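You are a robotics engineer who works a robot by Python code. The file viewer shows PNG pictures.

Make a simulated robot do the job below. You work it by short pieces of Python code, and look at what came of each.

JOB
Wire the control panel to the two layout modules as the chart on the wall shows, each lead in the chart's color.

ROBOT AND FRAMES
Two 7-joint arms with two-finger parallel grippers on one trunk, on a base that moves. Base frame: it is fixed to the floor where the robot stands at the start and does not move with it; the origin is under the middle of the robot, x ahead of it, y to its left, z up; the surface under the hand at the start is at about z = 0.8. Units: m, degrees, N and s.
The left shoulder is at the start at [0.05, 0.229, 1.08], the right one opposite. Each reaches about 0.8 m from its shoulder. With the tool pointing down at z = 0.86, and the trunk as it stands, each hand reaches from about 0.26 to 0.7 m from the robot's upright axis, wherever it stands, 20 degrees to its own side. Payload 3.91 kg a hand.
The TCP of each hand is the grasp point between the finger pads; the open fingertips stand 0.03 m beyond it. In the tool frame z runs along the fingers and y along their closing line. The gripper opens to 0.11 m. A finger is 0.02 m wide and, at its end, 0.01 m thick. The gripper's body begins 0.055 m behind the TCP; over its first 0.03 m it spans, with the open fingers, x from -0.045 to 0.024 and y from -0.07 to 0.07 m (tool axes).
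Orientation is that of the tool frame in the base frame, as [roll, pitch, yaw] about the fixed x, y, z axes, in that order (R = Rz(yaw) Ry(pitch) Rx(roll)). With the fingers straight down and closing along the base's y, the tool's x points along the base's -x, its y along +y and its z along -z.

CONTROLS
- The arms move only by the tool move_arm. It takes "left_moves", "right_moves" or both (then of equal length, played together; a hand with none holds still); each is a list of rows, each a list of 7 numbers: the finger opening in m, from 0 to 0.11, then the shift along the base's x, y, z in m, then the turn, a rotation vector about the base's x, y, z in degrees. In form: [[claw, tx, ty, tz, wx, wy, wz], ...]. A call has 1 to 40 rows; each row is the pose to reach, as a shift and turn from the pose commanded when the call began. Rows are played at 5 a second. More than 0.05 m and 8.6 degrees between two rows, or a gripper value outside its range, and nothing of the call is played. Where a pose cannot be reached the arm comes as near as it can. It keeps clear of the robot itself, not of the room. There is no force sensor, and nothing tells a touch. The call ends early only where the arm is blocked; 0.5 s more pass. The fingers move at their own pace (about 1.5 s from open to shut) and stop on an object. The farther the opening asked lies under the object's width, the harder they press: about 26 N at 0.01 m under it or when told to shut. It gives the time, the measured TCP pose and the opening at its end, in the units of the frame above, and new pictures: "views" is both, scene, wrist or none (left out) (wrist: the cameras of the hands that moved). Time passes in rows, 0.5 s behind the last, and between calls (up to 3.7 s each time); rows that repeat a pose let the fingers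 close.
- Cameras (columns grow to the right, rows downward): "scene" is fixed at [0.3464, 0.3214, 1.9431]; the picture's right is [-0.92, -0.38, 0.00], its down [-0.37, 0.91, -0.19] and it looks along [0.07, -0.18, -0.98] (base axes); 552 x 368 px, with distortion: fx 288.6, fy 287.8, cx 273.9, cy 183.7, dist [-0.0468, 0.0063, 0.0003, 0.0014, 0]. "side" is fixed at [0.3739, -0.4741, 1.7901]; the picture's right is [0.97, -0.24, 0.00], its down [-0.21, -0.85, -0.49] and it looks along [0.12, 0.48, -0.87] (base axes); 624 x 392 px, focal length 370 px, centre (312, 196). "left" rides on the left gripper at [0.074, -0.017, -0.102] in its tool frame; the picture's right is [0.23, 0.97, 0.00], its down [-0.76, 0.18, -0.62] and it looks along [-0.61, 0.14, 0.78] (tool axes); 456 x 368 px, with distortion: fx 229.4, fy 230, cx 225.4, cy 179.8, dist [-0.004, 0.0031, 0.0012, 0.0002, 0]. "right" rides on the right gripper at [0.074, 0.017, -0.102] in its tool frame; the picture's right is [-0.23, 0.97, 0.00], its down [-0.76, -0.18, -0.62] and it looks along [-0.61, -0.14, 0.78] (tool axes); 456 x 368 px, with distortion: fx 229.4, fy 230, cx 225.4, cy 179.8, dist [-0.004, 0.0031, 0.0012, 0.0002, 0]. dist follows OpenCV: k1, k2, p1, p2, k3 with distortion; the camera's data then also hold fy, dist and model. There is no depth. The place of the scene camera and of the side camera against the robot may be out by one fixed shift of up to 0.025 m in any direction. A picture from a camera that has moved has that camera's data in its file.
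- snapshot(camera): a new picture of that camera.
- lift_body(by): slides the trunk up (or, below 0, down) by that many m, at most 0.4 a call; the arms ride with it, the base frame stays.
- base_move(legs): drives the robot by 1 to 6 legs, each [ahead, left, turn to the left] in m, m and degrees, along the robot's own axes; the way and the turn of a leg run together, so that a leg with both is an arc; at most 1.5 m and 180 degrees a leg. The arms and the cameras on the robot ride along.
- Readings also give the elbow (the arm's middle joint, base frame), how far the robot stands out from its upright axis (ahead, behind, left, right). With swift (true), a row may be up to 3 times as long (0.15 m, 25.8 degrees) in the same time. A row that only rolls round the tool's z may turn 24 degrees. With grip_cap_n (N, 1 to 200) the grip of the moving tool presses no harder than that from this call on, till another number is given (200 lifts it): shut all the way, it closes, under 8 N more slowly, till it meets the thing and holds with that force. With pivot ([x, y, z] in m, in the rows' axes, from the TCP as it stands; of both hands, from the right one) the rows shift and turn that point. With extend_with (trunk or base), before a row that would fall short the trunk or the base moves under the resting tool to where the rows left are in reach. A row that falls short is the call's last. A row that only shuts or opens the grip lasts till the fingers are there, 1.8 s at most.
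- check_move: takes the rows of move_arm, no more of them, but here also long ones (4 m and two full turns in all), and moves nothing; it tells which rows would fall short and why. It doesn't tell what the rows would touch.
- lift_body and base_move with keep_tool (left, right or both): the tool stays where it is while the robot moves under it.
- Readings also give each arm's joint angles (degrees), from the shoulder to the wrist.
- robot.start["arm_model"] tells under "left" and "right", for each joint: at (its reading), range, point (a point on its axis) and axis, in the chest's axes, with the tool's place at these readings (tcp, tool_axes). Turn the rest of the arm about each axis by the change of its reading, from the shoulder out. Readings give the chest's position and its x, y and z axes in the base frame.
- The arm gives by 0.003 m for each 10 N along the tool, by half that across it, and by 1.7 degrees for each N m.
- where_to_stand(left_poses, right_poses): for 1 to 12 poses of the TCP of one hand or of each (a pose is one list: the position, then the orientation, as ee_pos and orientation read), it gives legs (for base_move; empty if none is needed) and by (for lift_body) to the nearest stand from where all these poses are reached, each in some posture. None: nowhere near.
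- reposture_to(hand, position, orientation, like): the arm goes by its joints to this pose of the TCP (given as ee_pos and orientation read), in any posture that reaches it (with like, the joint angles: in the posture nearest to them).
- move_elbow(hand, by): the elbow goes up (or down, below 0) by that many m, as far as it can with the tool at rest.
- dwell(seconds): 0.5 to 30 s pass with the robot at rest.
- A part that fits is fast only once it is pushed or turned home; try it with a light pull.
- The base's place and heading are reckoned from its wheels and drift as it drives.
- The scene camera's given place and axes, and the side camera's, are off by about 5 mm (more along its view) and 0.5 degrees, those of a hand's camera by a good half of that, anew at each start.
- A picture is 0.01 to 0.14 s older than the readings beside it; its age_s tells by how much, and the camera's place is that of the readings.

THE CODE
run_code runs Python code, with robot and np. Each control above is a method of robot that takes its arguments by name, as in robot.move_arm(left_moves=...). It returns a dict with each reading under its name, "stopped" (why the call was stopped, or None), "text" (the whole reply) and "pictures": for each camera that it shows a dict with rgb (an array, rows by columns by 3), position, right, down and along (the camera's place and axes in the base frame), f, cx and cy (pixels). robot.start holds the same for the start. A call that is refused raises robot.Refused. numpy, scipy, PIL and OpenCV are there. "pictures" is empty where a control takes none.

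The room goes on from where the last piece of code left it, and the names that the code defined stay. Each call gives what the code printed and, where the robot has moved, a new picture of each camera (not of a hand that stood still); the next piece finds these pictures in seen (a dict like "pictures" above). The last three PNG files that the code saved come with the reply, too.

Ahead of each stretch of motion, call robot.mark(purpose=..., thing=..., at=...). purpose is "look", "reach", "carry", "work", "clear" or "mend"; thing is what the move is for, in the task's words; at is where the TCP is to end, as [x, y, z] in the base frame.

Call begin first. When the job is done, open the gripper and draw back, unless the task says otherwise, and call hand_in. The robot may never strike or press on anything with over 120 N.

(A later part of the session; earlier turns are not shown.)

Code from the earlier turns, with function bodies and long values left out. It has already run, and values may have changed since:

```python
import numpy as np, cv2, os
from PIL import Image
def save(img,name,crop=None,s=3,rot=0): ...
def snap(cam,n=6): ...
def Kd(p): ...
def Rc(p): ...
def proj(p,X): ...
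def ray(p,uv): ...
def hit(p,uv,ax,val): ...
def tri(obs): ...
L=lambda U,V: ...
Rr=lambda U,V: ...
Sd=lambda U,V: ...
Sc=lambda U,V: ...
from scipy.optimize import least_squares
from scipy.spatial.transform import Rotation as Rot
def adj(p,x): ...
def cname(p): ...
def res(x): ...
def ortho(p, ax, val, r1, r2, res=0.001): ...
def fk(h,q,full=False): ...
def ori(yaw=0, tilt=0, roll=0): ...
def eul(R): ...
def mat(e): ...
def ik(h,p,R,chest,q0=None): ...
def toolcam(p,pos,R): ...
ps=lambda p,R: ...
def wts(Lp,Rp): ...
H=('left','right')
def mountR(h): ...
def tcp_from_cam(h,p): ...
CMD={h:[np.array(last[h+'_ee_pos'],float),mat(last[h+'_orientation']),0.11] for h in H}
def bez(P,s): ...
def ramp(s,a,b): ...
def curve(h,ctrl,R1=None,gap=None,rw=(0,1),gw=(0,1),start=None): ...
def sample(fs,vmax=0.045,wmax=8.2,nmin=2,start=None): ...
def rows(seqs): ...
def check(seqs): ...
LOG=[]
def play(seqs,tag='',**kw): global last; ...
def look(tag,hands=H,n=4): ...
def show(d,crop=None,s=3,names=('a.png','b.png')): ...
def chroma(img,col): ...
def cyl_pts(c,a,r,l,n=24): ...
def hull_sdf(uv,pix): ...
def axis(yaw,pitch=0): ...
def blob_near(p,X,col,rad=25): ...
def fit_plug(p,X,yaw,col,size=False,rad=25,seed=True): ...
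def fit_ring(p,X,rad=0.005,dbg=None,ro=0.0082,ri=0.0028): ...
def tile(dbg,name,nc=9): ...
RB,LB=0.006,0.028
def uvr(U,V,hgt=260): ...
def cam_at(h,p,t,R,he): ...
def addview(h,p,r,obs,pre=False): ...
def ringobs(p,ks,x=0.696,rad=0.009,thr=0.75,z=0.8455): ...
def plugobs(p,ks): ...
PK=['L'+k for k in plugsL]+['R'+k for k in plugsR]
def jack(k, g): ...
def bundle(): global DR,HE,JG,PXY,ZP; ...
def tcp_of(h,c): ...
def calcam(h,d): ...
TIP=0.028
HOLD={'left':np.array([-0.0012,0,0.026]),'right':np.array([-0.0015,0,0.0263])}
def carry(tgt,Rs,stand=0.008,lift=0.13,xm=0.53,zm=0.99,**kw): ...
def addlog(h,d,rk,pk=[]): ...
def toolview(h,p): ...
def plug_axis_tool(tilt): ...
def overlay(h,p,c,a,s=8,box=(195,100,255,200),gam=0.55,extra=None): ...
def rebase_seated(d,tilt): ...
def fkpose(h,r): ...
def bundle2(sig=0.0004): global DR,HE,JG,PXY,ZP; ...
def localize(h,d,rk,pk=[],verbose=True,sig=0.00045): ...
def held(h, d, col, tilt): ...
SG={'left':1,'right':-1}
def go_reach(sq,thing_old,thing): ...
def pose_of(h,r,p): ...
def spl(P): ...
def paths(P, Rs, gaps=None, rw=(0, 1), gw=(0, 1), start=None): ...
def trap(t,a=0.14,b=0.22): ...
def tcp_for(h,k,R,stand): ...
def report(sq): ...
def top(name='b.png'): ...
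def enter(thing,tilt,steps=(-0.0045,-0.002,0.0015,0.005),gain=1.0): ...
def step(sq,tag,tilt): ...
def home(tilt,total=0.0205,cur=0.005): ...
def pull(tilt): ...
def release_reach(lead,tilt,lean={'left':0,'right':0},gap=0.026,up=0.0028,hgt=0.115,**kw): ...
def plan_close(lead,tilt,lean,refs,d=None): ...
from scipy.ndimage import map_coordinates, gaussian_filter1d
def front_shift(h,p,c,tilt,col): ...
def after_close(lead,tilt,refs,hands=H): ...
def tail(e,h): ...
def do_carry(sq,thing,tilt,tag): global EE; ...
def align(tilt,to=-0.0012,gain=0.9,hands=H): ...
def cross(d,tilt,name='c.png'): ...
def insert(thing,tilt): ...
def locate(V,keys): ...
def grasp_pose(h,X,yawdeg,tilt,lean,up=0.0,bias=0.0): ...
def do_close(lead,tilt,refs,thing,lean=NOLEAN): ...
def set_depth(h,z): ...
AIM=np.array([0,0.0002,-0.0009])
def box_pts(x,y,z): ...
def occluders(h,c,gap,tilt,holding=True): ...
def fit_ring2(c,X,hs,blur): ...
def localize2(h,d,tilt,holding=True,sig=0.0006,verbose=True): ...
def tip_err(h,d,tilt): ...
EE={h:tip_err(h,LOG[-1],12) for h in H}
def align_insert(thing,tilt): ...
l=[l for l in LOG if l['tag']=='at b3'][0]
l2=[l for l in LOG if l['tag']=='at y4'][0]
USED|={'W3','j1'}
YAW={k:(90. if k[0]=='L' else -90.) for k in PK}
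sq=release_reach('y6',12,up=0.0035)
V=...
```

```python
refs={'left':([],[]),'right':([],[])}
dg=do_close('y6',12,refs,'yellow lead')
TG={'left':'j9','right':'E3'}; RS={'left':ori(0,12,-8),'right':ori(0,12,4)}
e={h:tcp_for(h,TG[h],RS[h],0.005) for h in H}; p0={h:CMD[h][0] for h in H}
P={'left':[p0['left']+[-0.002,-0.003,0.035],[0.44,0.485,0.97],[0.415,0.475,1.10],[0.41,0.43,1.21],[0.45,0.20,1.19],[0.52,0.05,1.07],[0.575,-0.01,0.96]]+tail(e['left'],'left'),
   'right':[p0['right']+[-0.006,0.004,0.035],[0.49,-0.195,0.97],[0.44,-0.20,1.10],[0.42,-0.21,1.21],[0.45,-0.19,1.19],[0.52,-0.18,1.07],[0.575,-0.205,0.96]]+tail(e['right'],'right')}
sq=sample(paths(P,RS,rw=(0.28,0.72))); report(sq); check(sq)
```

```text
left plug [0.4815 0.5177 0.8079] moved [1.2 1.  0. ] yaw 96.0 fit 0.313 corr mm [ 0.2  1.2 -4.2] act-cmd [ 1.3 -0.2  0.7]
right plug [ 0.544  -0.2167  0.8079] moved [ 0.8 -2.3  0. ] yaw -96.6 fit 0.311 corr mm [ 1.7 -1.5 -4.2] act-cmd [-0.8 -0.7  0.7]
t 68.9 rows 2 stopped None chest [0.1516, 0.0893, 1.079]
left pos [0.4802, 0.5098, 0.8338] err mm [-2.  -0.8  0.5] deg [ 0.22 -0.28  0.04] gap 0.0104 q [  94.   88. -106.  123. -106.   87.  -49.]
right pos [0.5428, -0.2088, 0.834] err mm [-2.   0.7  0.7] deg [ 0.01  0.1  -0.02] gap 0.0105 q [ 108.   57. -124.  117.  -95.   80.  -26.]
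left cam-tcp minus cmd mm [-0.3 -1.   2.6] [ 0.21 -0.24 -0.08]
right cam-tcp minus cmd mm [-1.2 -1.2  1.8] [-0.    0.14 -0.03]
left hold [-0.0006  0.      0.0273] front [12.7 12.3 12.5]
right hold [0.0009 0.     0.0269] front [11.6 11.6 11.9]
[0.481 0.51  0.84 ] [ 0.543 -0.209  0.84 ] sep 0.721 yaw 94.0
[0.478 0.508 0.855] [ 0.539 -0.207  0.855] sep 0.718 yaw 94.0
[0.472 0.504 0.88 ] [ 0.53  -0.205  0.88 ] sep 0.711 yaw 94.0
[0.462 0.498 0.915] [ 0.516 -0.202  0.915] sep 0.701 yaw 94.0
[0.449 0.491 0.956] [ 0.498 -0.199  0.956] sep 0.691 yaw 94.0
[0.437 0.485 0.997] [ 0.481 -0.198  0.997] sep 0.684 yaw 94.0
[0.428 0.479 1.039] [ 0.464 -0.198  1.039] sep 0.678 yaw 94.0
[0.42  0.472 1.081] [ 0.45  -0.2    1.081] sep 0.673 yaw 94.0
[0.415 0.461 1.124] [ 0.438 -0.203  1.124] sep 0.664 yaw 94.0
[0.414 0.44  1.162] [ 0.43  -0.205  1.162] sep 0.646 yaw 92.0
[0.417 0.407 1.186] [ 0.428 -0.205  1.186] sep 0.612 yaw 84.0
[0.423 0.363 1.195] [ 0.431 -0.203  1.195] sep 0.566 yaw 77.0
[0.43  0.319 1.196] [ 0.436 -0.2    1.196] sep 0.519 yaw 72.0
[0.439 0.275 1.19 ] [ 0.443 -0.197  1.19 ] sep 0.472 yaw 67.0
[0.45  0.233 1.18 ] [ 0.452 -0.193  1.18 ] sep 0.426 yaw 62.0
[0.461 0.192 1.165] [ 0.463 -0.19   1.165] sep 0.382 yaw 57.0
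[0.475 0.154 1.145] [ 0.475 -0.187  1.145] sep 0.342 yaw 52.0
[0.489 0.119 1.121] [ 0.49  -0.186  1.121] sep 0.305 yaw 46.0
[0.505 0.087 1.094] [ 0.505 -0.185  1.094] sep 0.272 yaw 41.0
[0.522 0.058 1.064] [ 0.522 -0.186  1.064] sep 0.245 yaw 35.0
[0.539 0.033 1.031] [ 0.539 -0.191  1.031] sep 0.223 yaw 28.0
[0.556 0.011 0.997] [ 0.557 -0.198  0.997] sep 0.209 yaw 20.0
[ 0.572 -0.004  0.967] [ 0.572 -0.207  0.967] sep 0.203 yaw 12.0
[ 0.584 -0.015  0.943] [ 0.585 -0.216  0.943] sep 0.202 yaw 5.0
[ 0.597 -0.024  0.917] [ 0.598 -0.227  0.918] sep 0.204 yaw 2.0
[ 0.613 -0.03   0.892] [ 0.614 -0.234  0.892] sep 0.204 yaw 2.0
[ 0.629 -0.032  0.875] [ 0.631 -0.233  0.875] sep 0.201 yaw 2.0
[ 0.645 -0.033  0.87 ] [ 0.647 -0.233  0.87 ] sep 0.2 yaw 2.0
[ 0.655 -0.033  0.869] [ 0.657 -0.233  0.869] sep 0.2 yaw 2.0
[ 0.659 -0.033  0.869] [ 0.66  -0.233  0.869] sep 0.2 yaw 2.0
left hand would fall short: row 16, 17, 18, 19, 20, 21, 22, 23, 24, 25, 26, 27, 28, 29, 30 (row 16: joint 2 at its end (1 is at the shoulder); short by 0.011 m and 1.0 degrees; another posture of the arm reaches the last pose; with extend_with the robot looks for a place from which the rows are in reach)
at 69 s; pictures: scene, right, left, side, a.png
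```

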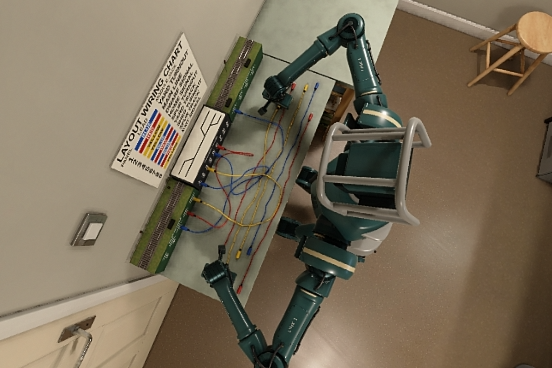

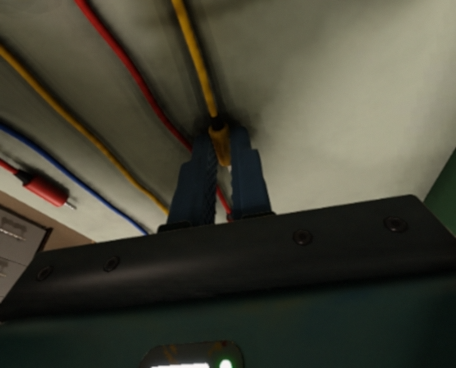

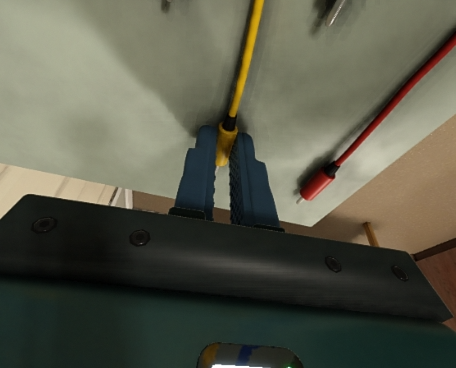

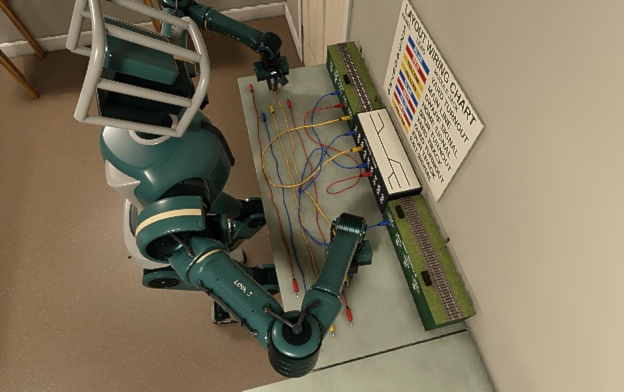

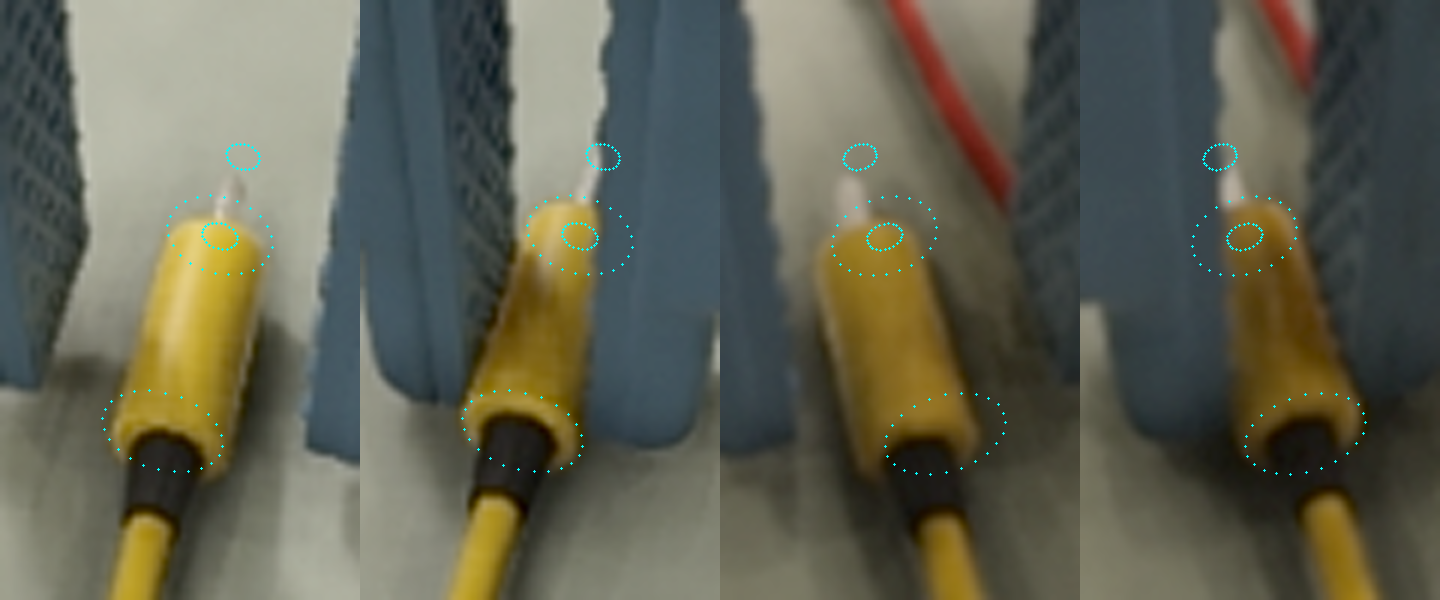

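```python
set_depth('left',0.0275); set_depth('right',0.0272)
e={h:tcp_for(h,TG[h],RS[h],0.005) for h in H}
def variant(zt,xm,x2,rw):
    P={'left':[p0['left']+[-0.002,-0.003,0.035],[0.44,0.485,0.97],[0.415,0.475,zt-0.09],[0.415,0.44,zt],[xm,0.22,zt-0.04],[x2,0.06,1.05],[0.585,-0.01,0.96]]+tail(e['left'],'left'),
   'right':[p0['right']+[-0.006,0.004,0.035],[0.49,-0.195,0.97],[0.44,-0.20,zt-0.09],[0.425,-0.21,zt],[xm-0.02,-0.19,zt-0.04],[x2-0.01,-0.18,1.05],[0.58,-0.205,0.96]]+tail(e['right'],'right')}
    return sample(paths(P,RS,rw=rw))
for v in [(1.21,0.52,0.56,(0.28,0.72)),(1.21,0.52,0.56,(0.2,0.55)),(1.17,0.50,0.55,(0.25,0.6)),(1.17,0.54,0.57,(0.2,0.55)),(1.13,0.50,0.55,(0.25,0.6))]:
    s_=variant(*v); print(v,len(s_['left'])); check(s_)
```

```text
(1.21, 0.52, 0.56, (0.28, 0.72)) 31
left hand would fall short: row 17, 18, 19, 20, 21, 22, 23, 24, 25, 26, 27, 28, 29, 30, 31 (row 17: joint 2 at its end (1 is at the shoulder); short by 0.009 m and 1.0 degrees; another posture of the arm reaches the last pose; with extend_with the robot looks for a place from which the rows are in reach)
(1.21, 0.52, 0.56, (0.2, 0.55)) 31
left hand would fall short: row 19, 20, 21, 22, 23, 24, 25, 26, 27, 28, 29, 30, 31 (row 19: joint 2 at its end (1 is at the shoulder); short by 0.012 m and 2.0 degrees; another posture of the arm reaches the last pose; with extend_with the robot looks for a place from which the rows are in reach)
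(1.17, 0.5, 0.55, (0.25, 0.6)) 29
left hand would fall short: row 18, 19, 20, 21, 22, 23, 24, 25, 26, 27, 28, 29 (row 18: joint 2 at its end (1 is at the shoulder); short by 0.048 m and 7.0 degrees; another posture of the arm reaches the last pose; with extend_with the robot looks for a place from which the rows are in reach)
(1.17, 0.54, 0.57, (0.2, 0.55)) 30
left hand would fall short: row 19, 20, 21, 22, 23, 24, 25, 26, 27, 28, 29, 30 (row 19: joint 2 at its end (1 is at the shoulder); short by 0.035 m and 6.0 degrees; another posture of the arm reaches the last pose; with extend_with the robot looks for a place from which the rows are in reach)
(1.13, 0.5, 0.55, (0.25, 0.6)) 28
left hand would fall short: row 17, 18, 19, 20, 21, 22, 23, 24, 25, 26, 27, 28 (row 17: joint 2 at its end (1 is at the shoulder); short by 0.034 m and 6.0 degrees; another posture of the arm reaches the last pose; with extend_with the robot looks for a place from which the rows are in reach)
at 69 s; pictures: scene, side
```

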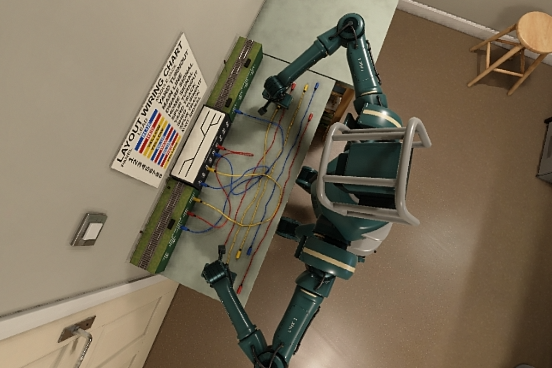

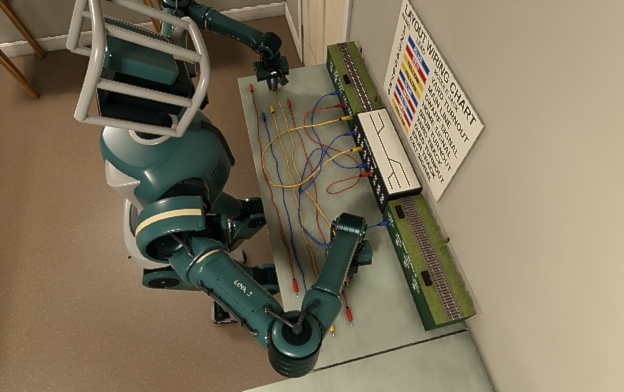

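```python
def variant(xt,zt,yl,xm,rw,show_=False):
    P={'left':[p0['left']+[-0.002,-0.003,0.035],[(xt+0.48)/2,0.485,0.97],[xt,yl,zt-0.09],[xt,yl-0.04,zt],[xm,0.22,zt-0.04],[0.55,0.06,1.05],[0.585,-0.01,0.96]]+tail(e['left'],'left'),
   'right':[p0['right']+[-0.006,0.004,0.035],[0.49,-0.2,0.97],[0.43,yl-0.675,zt-0.09],[0.41,yl-0.685,zt],[xm-0.03,-0.21,zt-0.04],[0.54,-0.18,1.05],[0.58,-0.205,0.96]]+tail(e['right'],'right')}
    return sample(paths(P,RS,rw=rw))
for v in [(0.48,1.2,0.475,0.52,(0.28,0.72)),(0.45,1.2,0.475,0.50,(0.28,0.72)),(0.45,1.2,0.42,0.50,(0.28,0.72)),(0.42,1.2,0.40,0.50,(0.28,0.72)),(0.42,1.2,0.36,0.50,(0.28,0.72))]:
    s_=variant(*v); print(v,len(s_['left']),robot.check_move(**rows(s_))['text'][:200])
```

```text
(0.48, 1.2, 0.475, 0.52, (0.28, 0.72)) 30 every row is in reach
(0.45, 1.2, 0.475, 0.5, (0.28, 0.72)) 30 left hand would fall short: row 17, 18, 19, 20, 21, 22, 23, 24, 25, 26, 27, 28, 29, 30 (row 17: joint 2 at its end (1 is at the shoulder); short by 0.034 m and 4.0 degrees; another posture of the arm 
(0.45, 1.2, 0.42, 0.5, (0.28, 0.72)) 29 right hand would fall short: row 10, 11, 12 (row 10: joint 1, 6 at its end (1 is at the shoulder); short by 0.031 m and 0.0 degrees; another posture of the arm reaches the last pose; with extend_with 
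(0.42, 1.2, 0.4, 0.5, (0.28, 0.72)) 29 right hand would fall short: row 10, 11, 12, 13 (row 10: joint 1, 6 at its end (1 is at the shoulder); short by 0.043 m and 0.0 degrees; another posture of the arm reaches the last pose; with extend_w
(0.42, 1.2, 0.36, 0.5, (0.28, 0.72)) 29 right hand would fall short: row 9, 10, 11, 12, 13 (row 9: joint 1, 6 at its end (1 is at the shoulder); short by 0.014 m and 0.0 degrees; another posture of the arm reaches the last pose; with extend
at 69 s; pictures: scene, side
```

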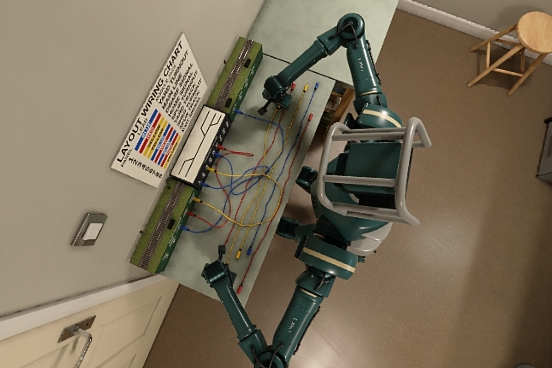

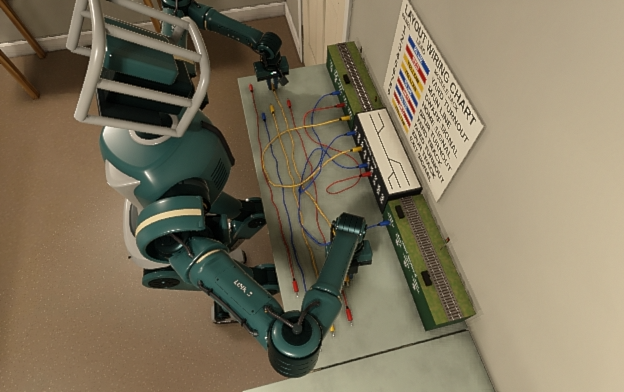

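```python
for v in [(0.48,1.24,0.48,0.52,(0.28,0.72)),(0.48,1.22,0.48,0.52,(0.28,0.72)),(0.48,1.2,0.475,0.52,(0.28,0.72))]:
    sq=variant(*v); tx=robot.check_move(**rows(sq))['text']; print(v,tx[:120])
    if 'every row' in tx: break
d=do_carry(sq,'yellow lead',12,'y6')
```

```text
(0.48, 1.24, 0.48, 0.52, (0.28, 0.72)) left hand would fall short: row 10, 11 (row 10: joint 1, 6 at its end (1 is at the shoulder); short by 0.012 m and 0.0 d
(0.48, 1.22, 0.48, 0.52, (0.28, 0.72)) right hand would fall short: row 11, 12 (row 11: joint 1, 6 at its end (1 is at the shoulder); short by 0.004 m and 0.0 
(0.48, 1.2, 0.475, 0.52, (0.28, 0.72)) every row is in reach
t 75.6 rows 30 stopped None chest [0.1519, 0.0893, 1.0794]
left pos [0.6581, -0.0332, 0.8674] err mm [-0.3 -0.3 -1.8] deg [-0.33  0.27 -0.06] gap 0.0104 q [ 103.   -8. -114.   68.  -77.   60. -106.]
right pos [0.6613, -0.2321, 0.8699] err mm [1.4 0.6 0.5] deg [-0.18  0.07 -0.09] gap 0.0105 q [ 110.   58. -121.   97.  -85.   63. -143.]
left cam-tcp minus cmd mm [ 2.9 -0.8 -0.9] [-0.49  0.14  0.04]
right cam-tcp minus cmd mm [ 2.6 -0.1 -1.9] [-0.09  0.03 -0.16]
left loc {'j4': (-0.0, 0.1), 'j5': (0.1, -0.1), 'j6': (0.2, -0.3), 'j7': (0.1, 0.1), 'j9': (-0.1, 0.1), 'E1': (-0.3, -0.4), 'E2': (0.1, 0.0)} d [-0.3 -0.  -0.3]
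left j9 aim - tip mm [4.82 0.31 1.82] actual-cmd [ 0.29  0.03 -1.73] ori [-0.61  0.21 -0.11]
right loc {'E1': (-0.1, -0.1), 'E2': (0.0, 0.1), 'E3': (0.2, -0.0), 'E4': (-0.1, 0.0)} d [-0.2 -0.8 -0.1]
right E3 aim - tip mm [3.65 0.26 0.51] actual-cmd [ 1.38 -0.17 -0.47] ori [-0.09  0.07 -0.07]
at 76 s; pictures: scene, right, left, side, a.png, b.png
```

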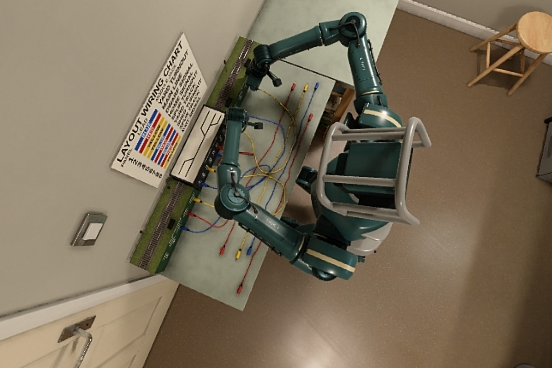

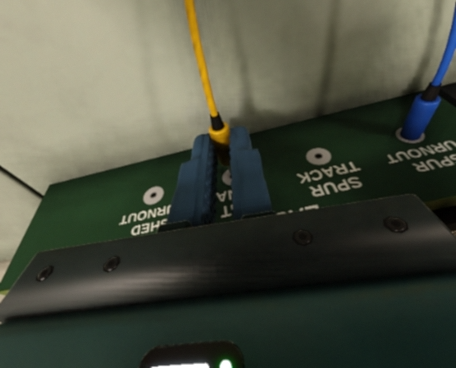

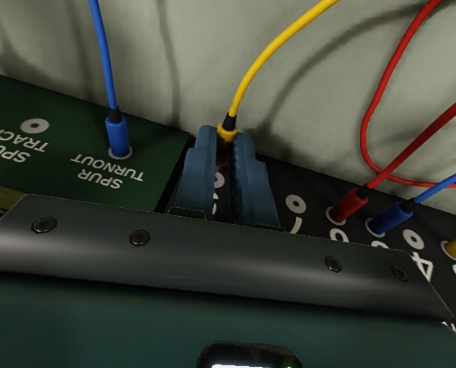

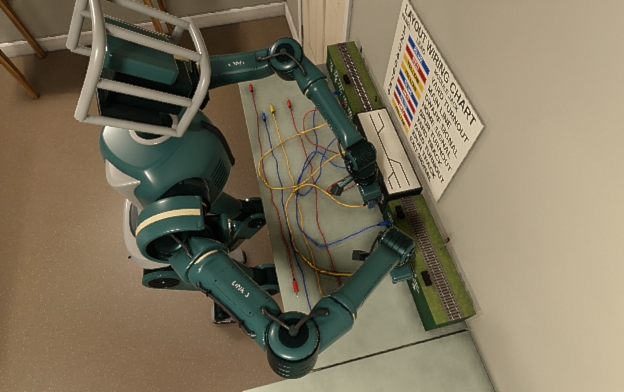

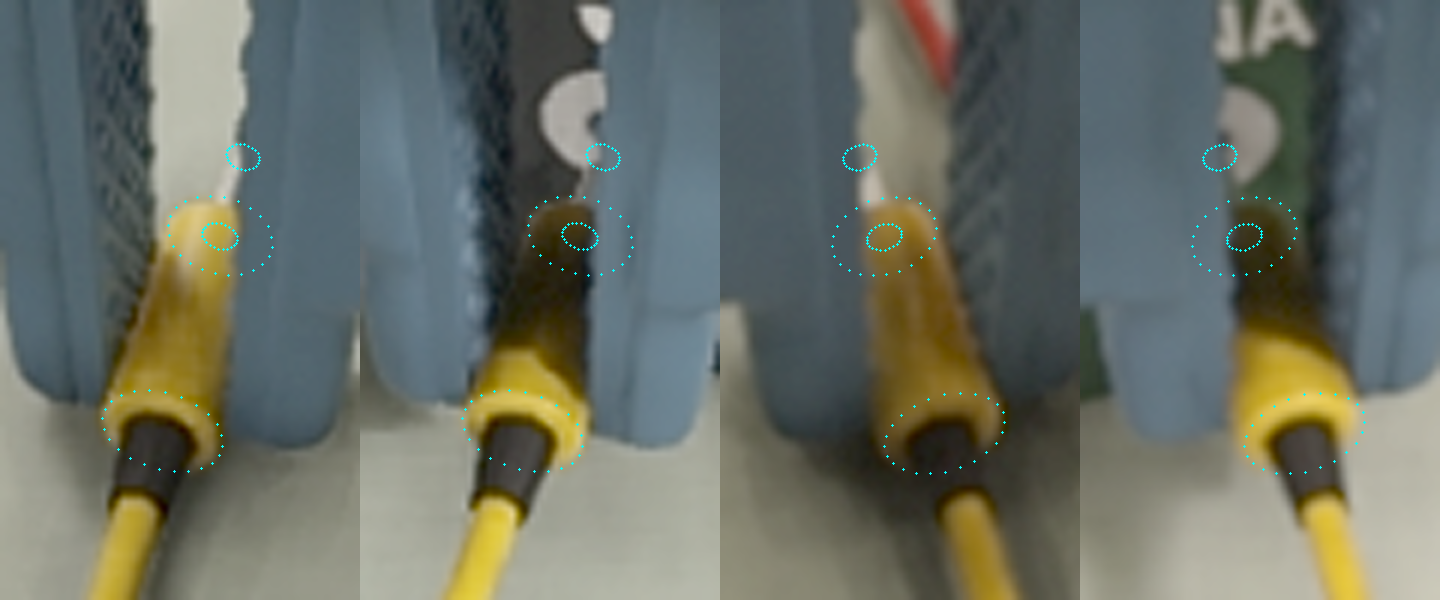

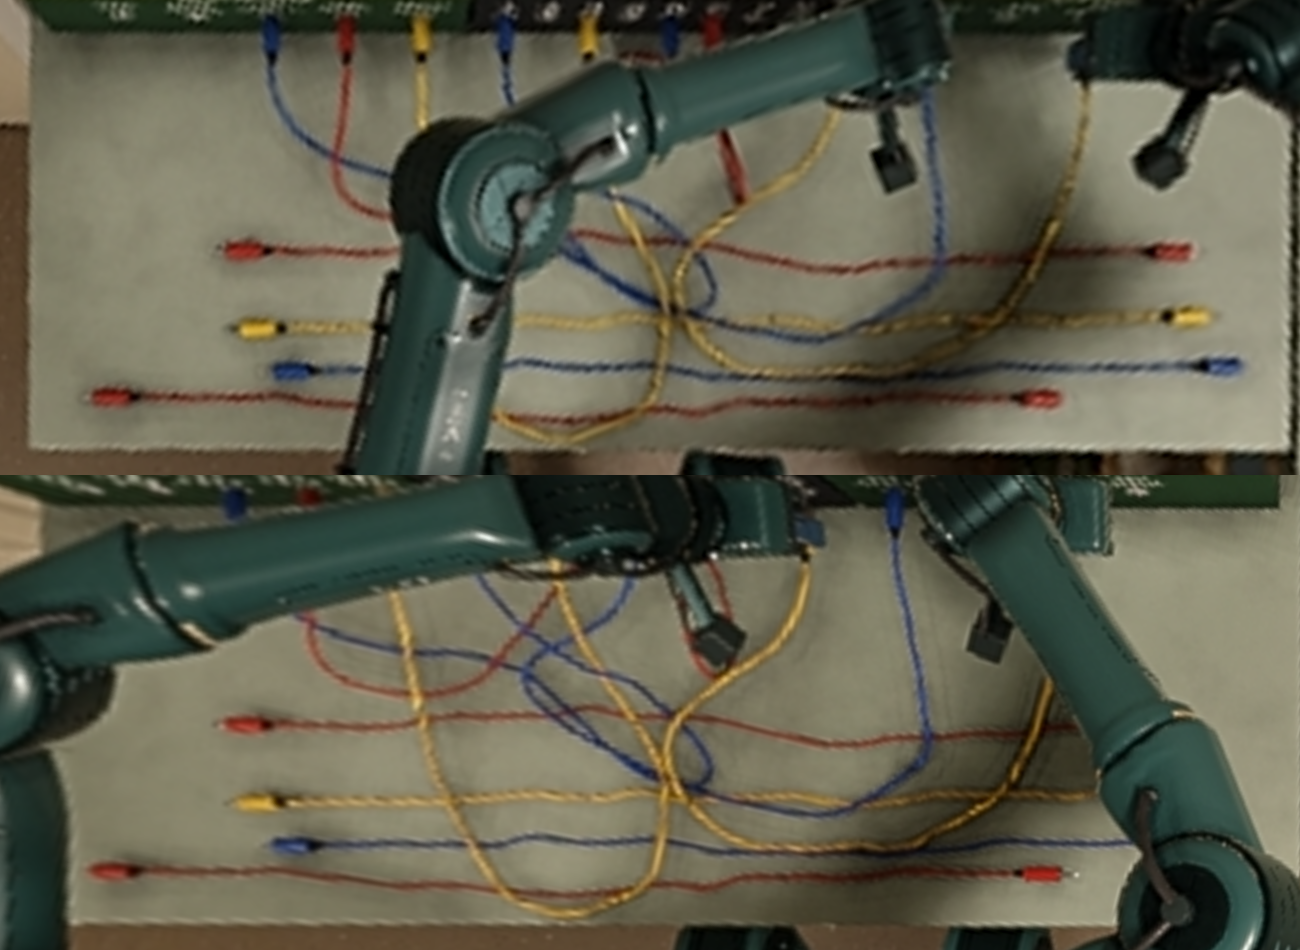

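```python
ok=align_insert('yellow lead',12)
```

```text
t 76.3 rows 1 stopped None chest [0.1519, 0.0893, 1.0794]
left pos [0.6611, -0.0313, 0.8694] err mm [-1.2  1.3  0.3] deg [-0.42  0.27 -0.08] gap 0.0104 q [ 103.   -7. -114.   68.  -77.   60. -106.]
right pos [0.6631, -0.2316, 0.8688] err mm [-0.7  1.1 -0.5] deg [-0.18  0.07 -0.09] gap 0.0105 q [ 109.   57. -121.   96.  -85.   63. -143.]
left cam-tcp minus cmd mm [-0.3 -0.4  3.8] [-0.39  0.08 -0.03]
right cam-tcp minus cmd mm [ 0.6  0.3 -0.8] [-0.18  0.05 -0.2 ]
chest tilt 0.0
left loc {'j4': (0.0, 0.2), 'j5': (0.0, -0.2), 'j6': (0.3, -0.4), 'j7': (0.1, 0.2), 'j9': (-0.1, -0.0), 'E1': (-0.2, -0.3), 'E2': (0.1, 0.0)} d [ 0.  -0.2 -0.9]
left j9 aim - tip mm [ 1.91 -0.81 -0.38] actual-cmd [-0.72  0.85  0.54] ori [-0.61  0.18 -0.12]
right loc {'E1': (-0.1, -0.0), 'E2': (0.1, 0.0), 'E3': (0.1, -0.1), 'E4': (-0.1, 0.0)} d [-0.  -0.6 -0.4]
right E3 aim - tip mm [ 1.4  -0.51  1.48] actual-cmd [-0.19  0.56 -1.42] ori [-0.11  0.08 -0.1 ]
still off
at 76 s; pictures: scene, left, side, a.png
```

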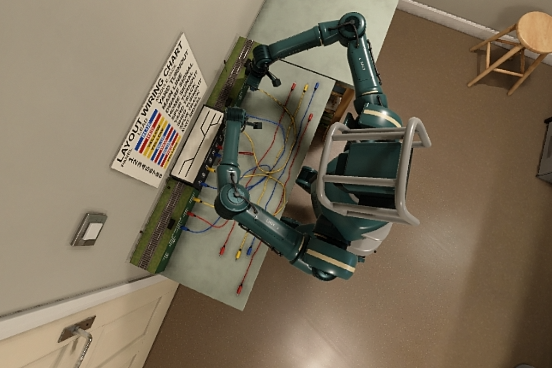

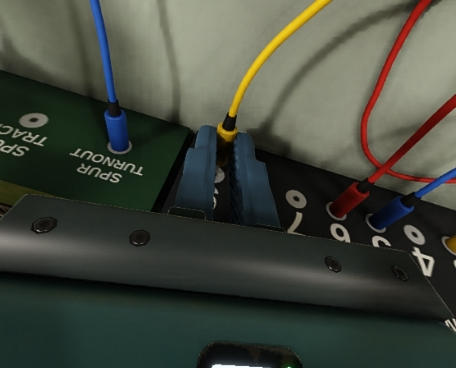

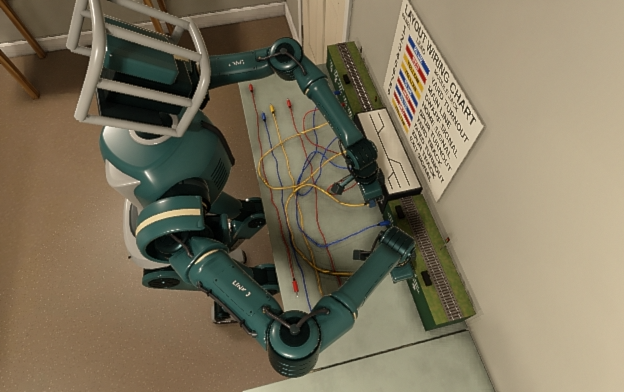

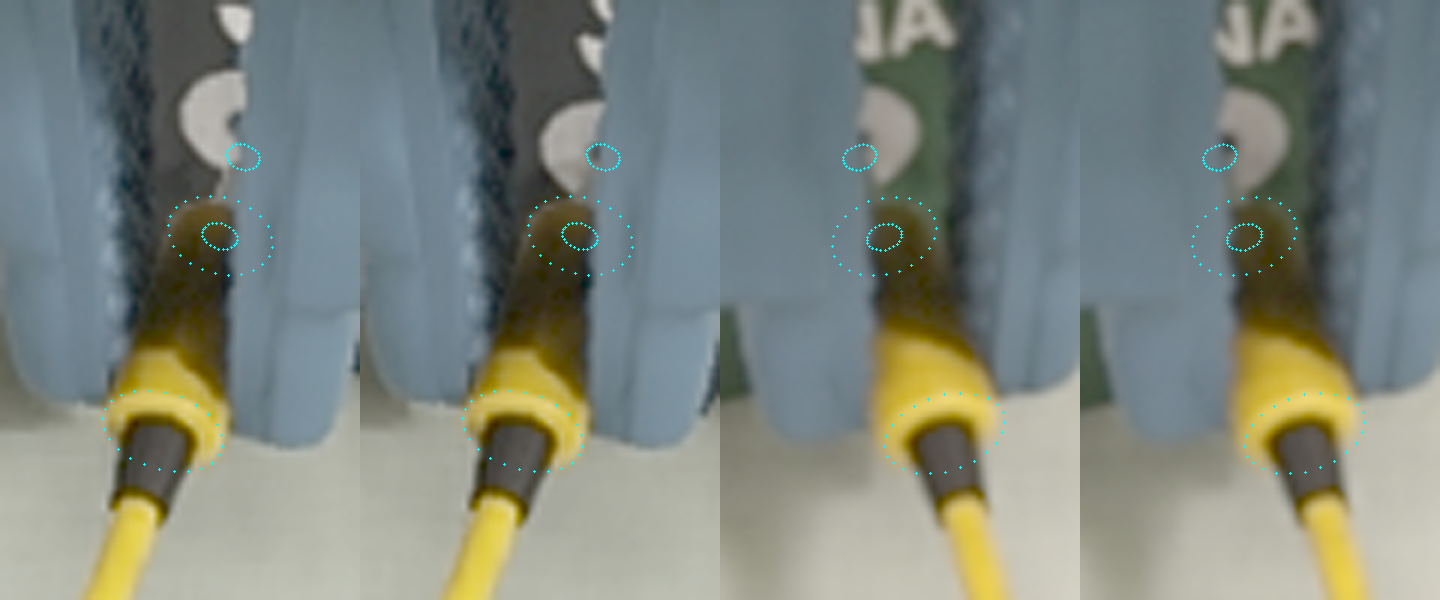

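```python
align(12,to=-0.0005,gain=0.8)
if max(np.hypot(*EE[h][0][1:]) for h in H)<0.0011: ok=insert('yellow lead',12)
```

```text
t 76.9 rows 1 stopped None chest [0.1519, 0.0893, 1.0794]
left pos [0.6613, -0.0325, 0.8701] err mm [-1.7 -0.1  0.8] deg [-0.42  0.27 -0.08] gap 0.0104 q [ 103.   -8. -114.   67.  -77.   60. -107.]
right pos [0.663, -0.231, 0.8699] err mm [-1.5  1.5  0.8] deg [-0.18  0.07 -0.19] gap 0.0105 q [ 109.   57. -121.   96.  -85.   63. -143.]
left cam-tcp minus cmd mm [ 1.9 -2.4  2.1] [-0.52  0.1  -0.02]
right cam-tcp minus cmd mm [ 1.2 -1.4  1.3] [-0.13  0.01 -0.21]
chest tilt -0.0001
left loc {'j4': (-0.0, 0.1), 'j5': (0.1, -0.2), 'j6': (0.2, -0.3), 'j7': (0.1, 0.2), 'j9': (-0.2, 0.0), 'E1': (-0.2, -0.3), 'E2': (0.1, 0.1)} d [ 0.  -0.2 -0.6]
left j9 aim - tip mm [ 0.59  0.96 -0.79] actual-cmd [-0.11 -1.13  0.69] ori [-0.63  0.15 -0.09]
right loc {'E1': (-0.1, -0.1), 'E2': (0.1, 0.1), 'E3': (0.0, -0.1), 'E4': (-0.1, 0.0)} d [ 0.3 -0.6 -0.4]
right E3 aim - tip mm [ 0.09 -0.01  0.04] actual-cmd [ 0.39 -0.05  0.24] ori [-0.14  0.05 -0.14]
at 77 s; pictures: scene, side, a.png
```

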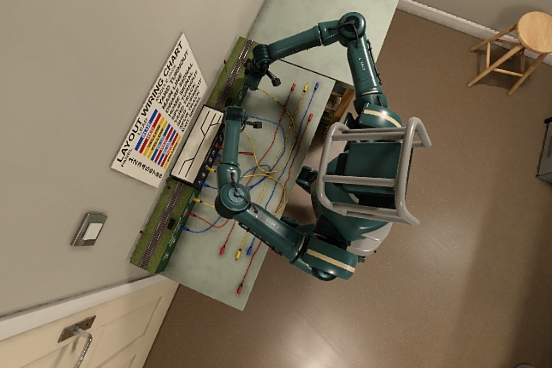

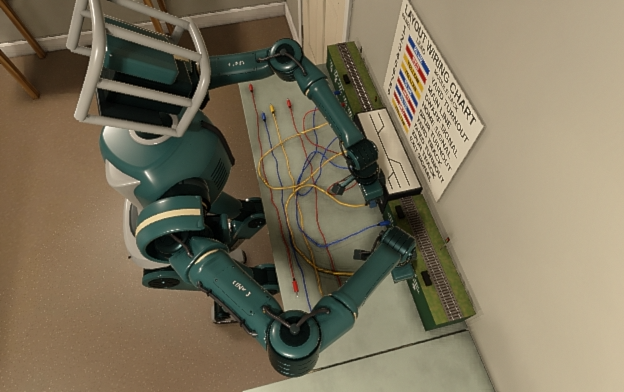

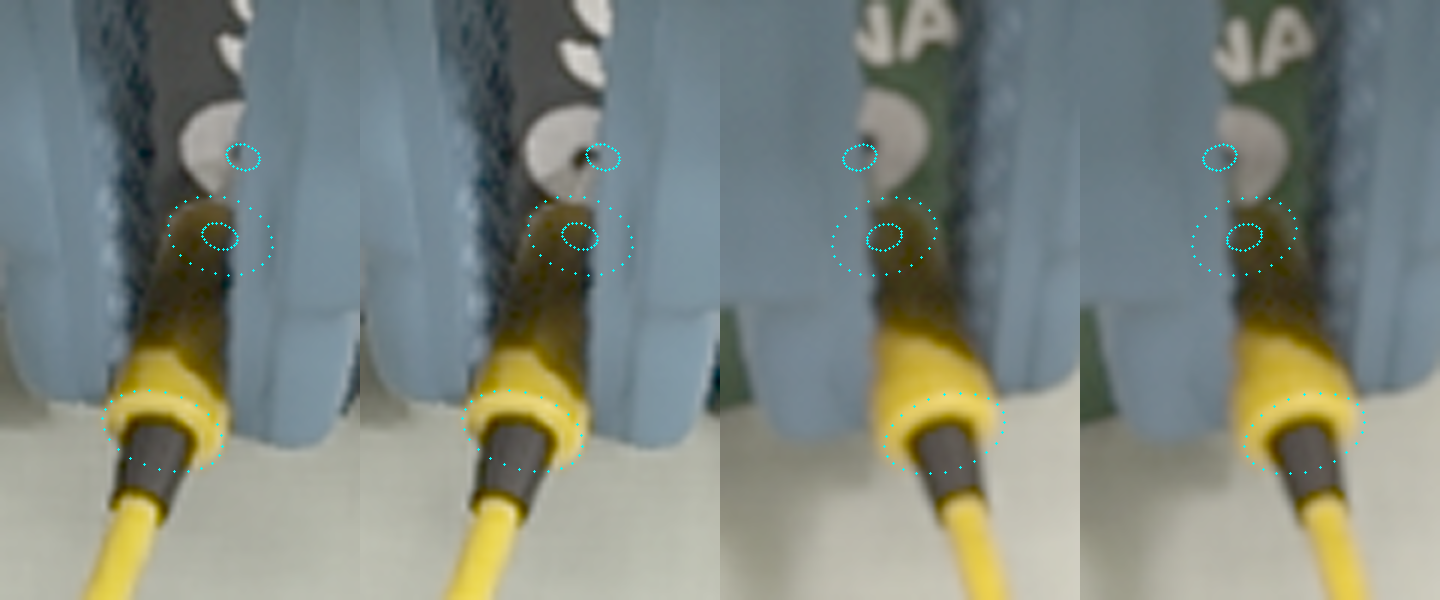

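```python
d=enter('yellow lead',12,steps=(0.0,0.002,0.005),gain=0.55)
if all(EE[h][0][0]<-0.0028 for h in H): d=home(12)
```

```text
t 78.0 rows 3 stopped None chest [0.1496, 0.0889, 1.0795]
left pos [0.6669, -0.0335, 0.87] err mm [-1.6 -0.5  0.4] deg [-0.33  0.37  0.04] gap 0.0104 q [ 102.   -8. -114.   66.  -76.   61. -108.]
right pos [0.6707, -0.2314, 0.8697] err mm [0.7 1.2 0.3] deg [-0.38  0.18 -0.23] gap 0.0105 q [ 109.   56. -120.   94.  -85.   63. -144.]
left cam-tcp minus cmd mm [ 0.  -0.2  0.7] [-0.49  0.12  0.1 ]
right cam-tcp minus cmd mm [0.2 1.2 1.3] [-0.39  0.05 -0.41]
chest tilt 0.0007
left loc {'j4': (0.0, 0.3), 'j5': (0.0, -0.2), 'j6': (0.2, -0.3), 'j7': (0.1, 0.2), 'j9': (-0.1, -0.1), 'E1': (-0.2, -0.2), 'E2': (0.1, 0.1)} d [ 0.5  0.3 -0.5]
left j9 aim - tip mm [-3.43 -0.23 -0.34] actual-cmd [-1.55  0.58  0.02] ori [-0.57  0.21 -0.01]
right loc {'E1': (-0.1, -0.0), 'E2': (0.1, 0.0), 'E4': (-0.0, 0.0)} d [ 0.7 -0.7 -0.4]
right E3 aim - tip mm [-5.21 -0.19 -0.46] actual-cmd [0.24 0.37 0.52] ori [-0.35  0.11 -0.3 ]
t 79.1 rows 4 stopped None chest [0.1488, 0.0895, 1.0784]
left pos [0.675, -0.0319, 0.8685] err mm [-9.   1.2  1. ] deg [-0.16  1.38 -0.22] gap 0.0105 q [ 100.   -9. -113.   61.  -75.   63. -112.]
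right pos [0.6783, -0.2313, 0.8694] err mm [-7.2  1.4  2.2] deg [-0.47  0.78 -0.15] gap 0.0107 q [ 108.   54. -120.   91.  -83.   64. -146.]
left cam-tcp minus cmd mm [-8.8 -0.2  1.7] [-0.02  1.35 -0.03]
right cam-tcp minus cmd mm [-5.5  0.2  3.1] [-0.37  0.79 -0.23]
chest tilt 0.0039
left loc {'j4': (0.0, 0.2), 'j5': (-0.1, -0.2), 'j6': (0.2, -0.3), 'j7': (0.0, 0.1), 'E1': (-0.2, -0.3), 'E2': (0.1, 0.1)} d [-0.4 -0.3 -0.2]
left j9 aim - tip mm [-10.52   0.09   1.78] actual-cmd [-9.4   0.38  0.65] ori [-0.28  1.37 -0.16]
right loc {'E1': (-0.1, -0.0), 'E2': (0.1, 0.0), 'E4': (-0.0, -0.0)} d [-0.  -0.4  0.7]
right E3 aim - tip mm [-13.39  -0.    -0.23] actual-cmd [-6.74  0.27  2.83] ori [-0.41  0.84 -0.17]
at 79 s; pictures: scene, right, left, side, a.png
```

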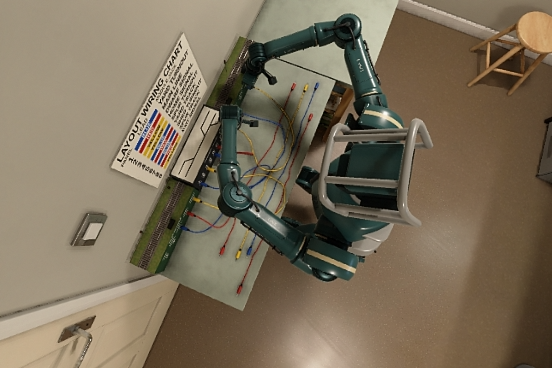

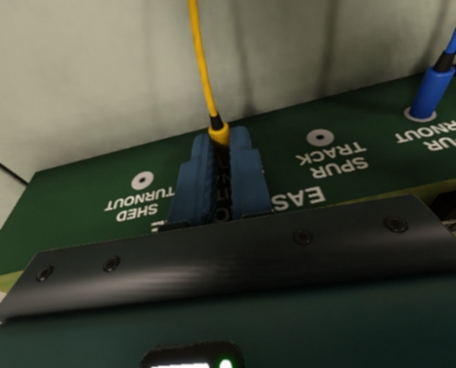

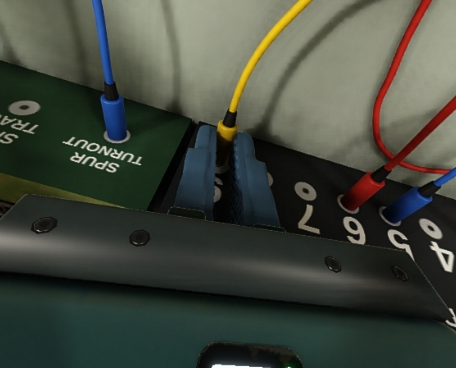

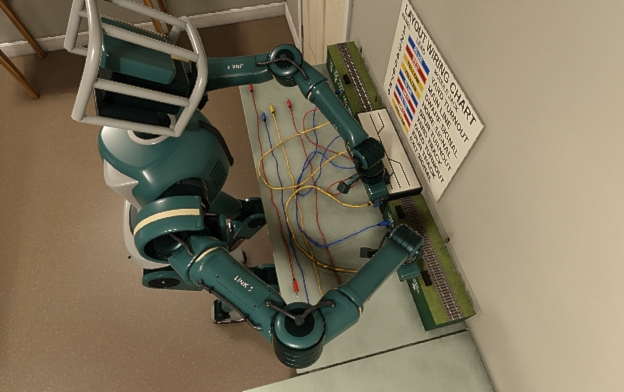

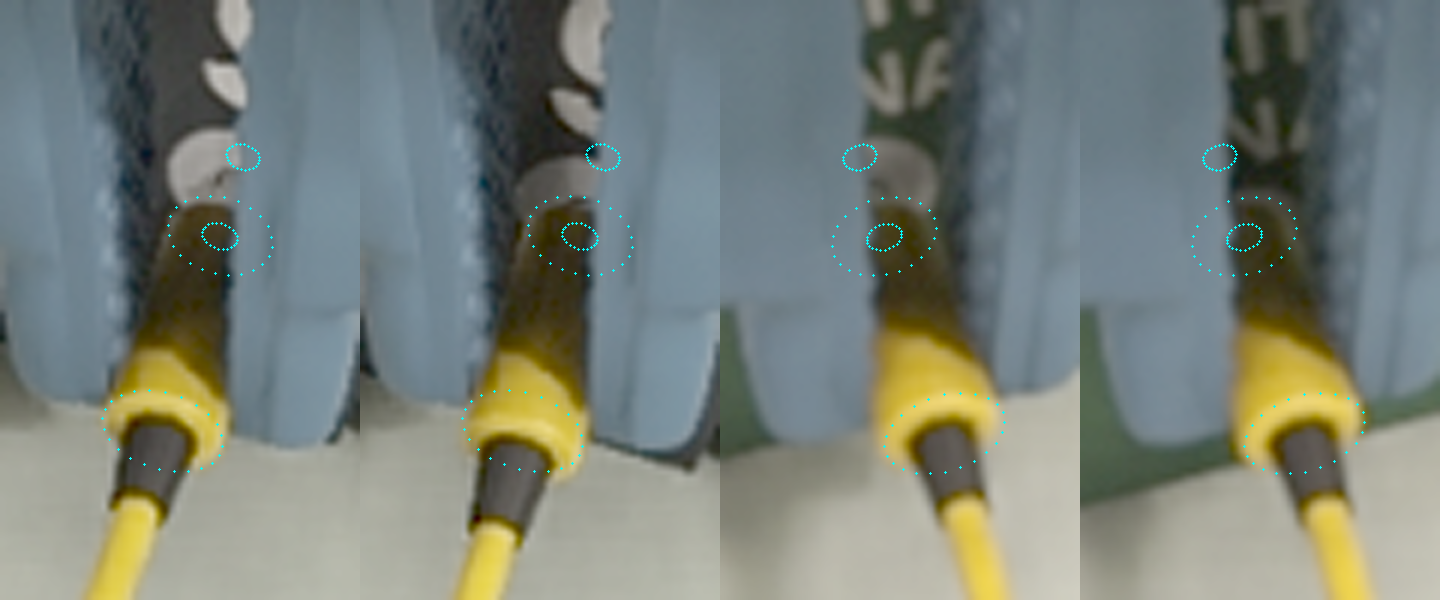

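```python
d=LOG[-1]; d0=LOG[-2]; h='left'
def marks(h,p,c,tilt):
    # image places of boot end, boot start and front edge along the plug's top line
    tv=toolview(h,p); a=plug_axis_tool(tilt); up=np.cross(a,[0,1,0]); up=up*np.sign(-up[2]); f=p['rgb'].astype(float); out=[]
    for r_,rng_,ang in ((0.0026,(-0.032,-0.019),0),(0.0038,(-0.019,-0.009),0),(RB,(0.007,0.019),15)):
        s=np.arange(*rng_,0.00005); off=r_*(np.cos(np.radians(ang))*up+np.sin(np.radians(ang))*np.array([0,SG[h],0]))
        uv=proj(tv,c+off+np.outer(s,a)); v=np.stack([map_coordinates(f[...,i],[uv[:,1],uv[:,0]],order=3) for i in range(3)],1)
        g=np.linalg.norm(gaussian_filter1d(v,8,axis=0,order=1),axis=1); i=g.argmax(); out.append((c+off+s[i]*a,uv[i]))
    return out
m0=marks(h,d0[h],HOLD[h],12); m1=marks(h,d[h],HOLD[h],12)
for a_,b_ in zip(m0,m1): print(a_[1],b_[1],b_[1]-a_[1])
t,R=tcp_of(h,d['c'+h]); a=plug_axis_tool(12); J=jack('j9',JG)-AIM
def mv(x):
    M=Rot.from_rotvec([0,x[2],0]).as_matrix(); return lambda P:HOLD[h]+M@(P-HOLD[h])+[x[0],0,x[1]]
def rs(x):
    f=mv(x); r=[(proj(toolview(h,d[h]),f(a_[0]))[0]-b_[1])[1]/0.25 for a_,b_ in zip(m0,m1)]
    p1=t+R@f(HOLD[h]); p2=t+R@f(HOLD[h]+a*TIP); xm=(J[0]+p2[0])/2; zz=p1[2]+(p2[2]-p1[2])*(xm-p1[0])/(p2[0]-p1[0]); return r+[(zz-J[2])/0.0004]
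s=least_squares(rs,[0,0,0],x_scale=[.001,.001,.02]); f=mv(s.x); p1=t+R@f(HOLD[h]); p2=t+R@f(HOLD[h]+a*TIP)
print(s.x,s.fun,'centre-J',(p1-J)*1000,'tip-J',(p2-J)*1000,'pitch up',np.degrees(np.arctan2((p2-p1)[2],(p2-p1)[0])),'hold',f(HOLD[h]))
Image.fromarray(np.hstack([overlay(h,dd[h],None,a,gam=0.5,s=10,box=(195,95,255,195)) for dd in (d0,d)])).save('a.png')
v=snap('side'); save(v['rgb'],'b.png',(350,170,410,230),14)
```

```text
[231.3865 116.3933] [232.6653 112.0855] [ 1.2788 -4.3079]
[227.4798 130.6323] [228.4676 127.319 ] [ 0.9877 -3.3133]
[219.9708 165.6033] [219.9551 165.6538] [-0.0158  0.0504]
[-0.0003  0.0015 -0.1365] [ 0.3668 -0.4105  0.011   0.0757] centre-J [-16.9065  -0.2111  -2.4684] tip-J [10.9165  0.2581  0.6401] pitch up 6.37488142829839 hold [-0.001  0.     0.029]
at 79 s; pictures: a.png, b.png
```

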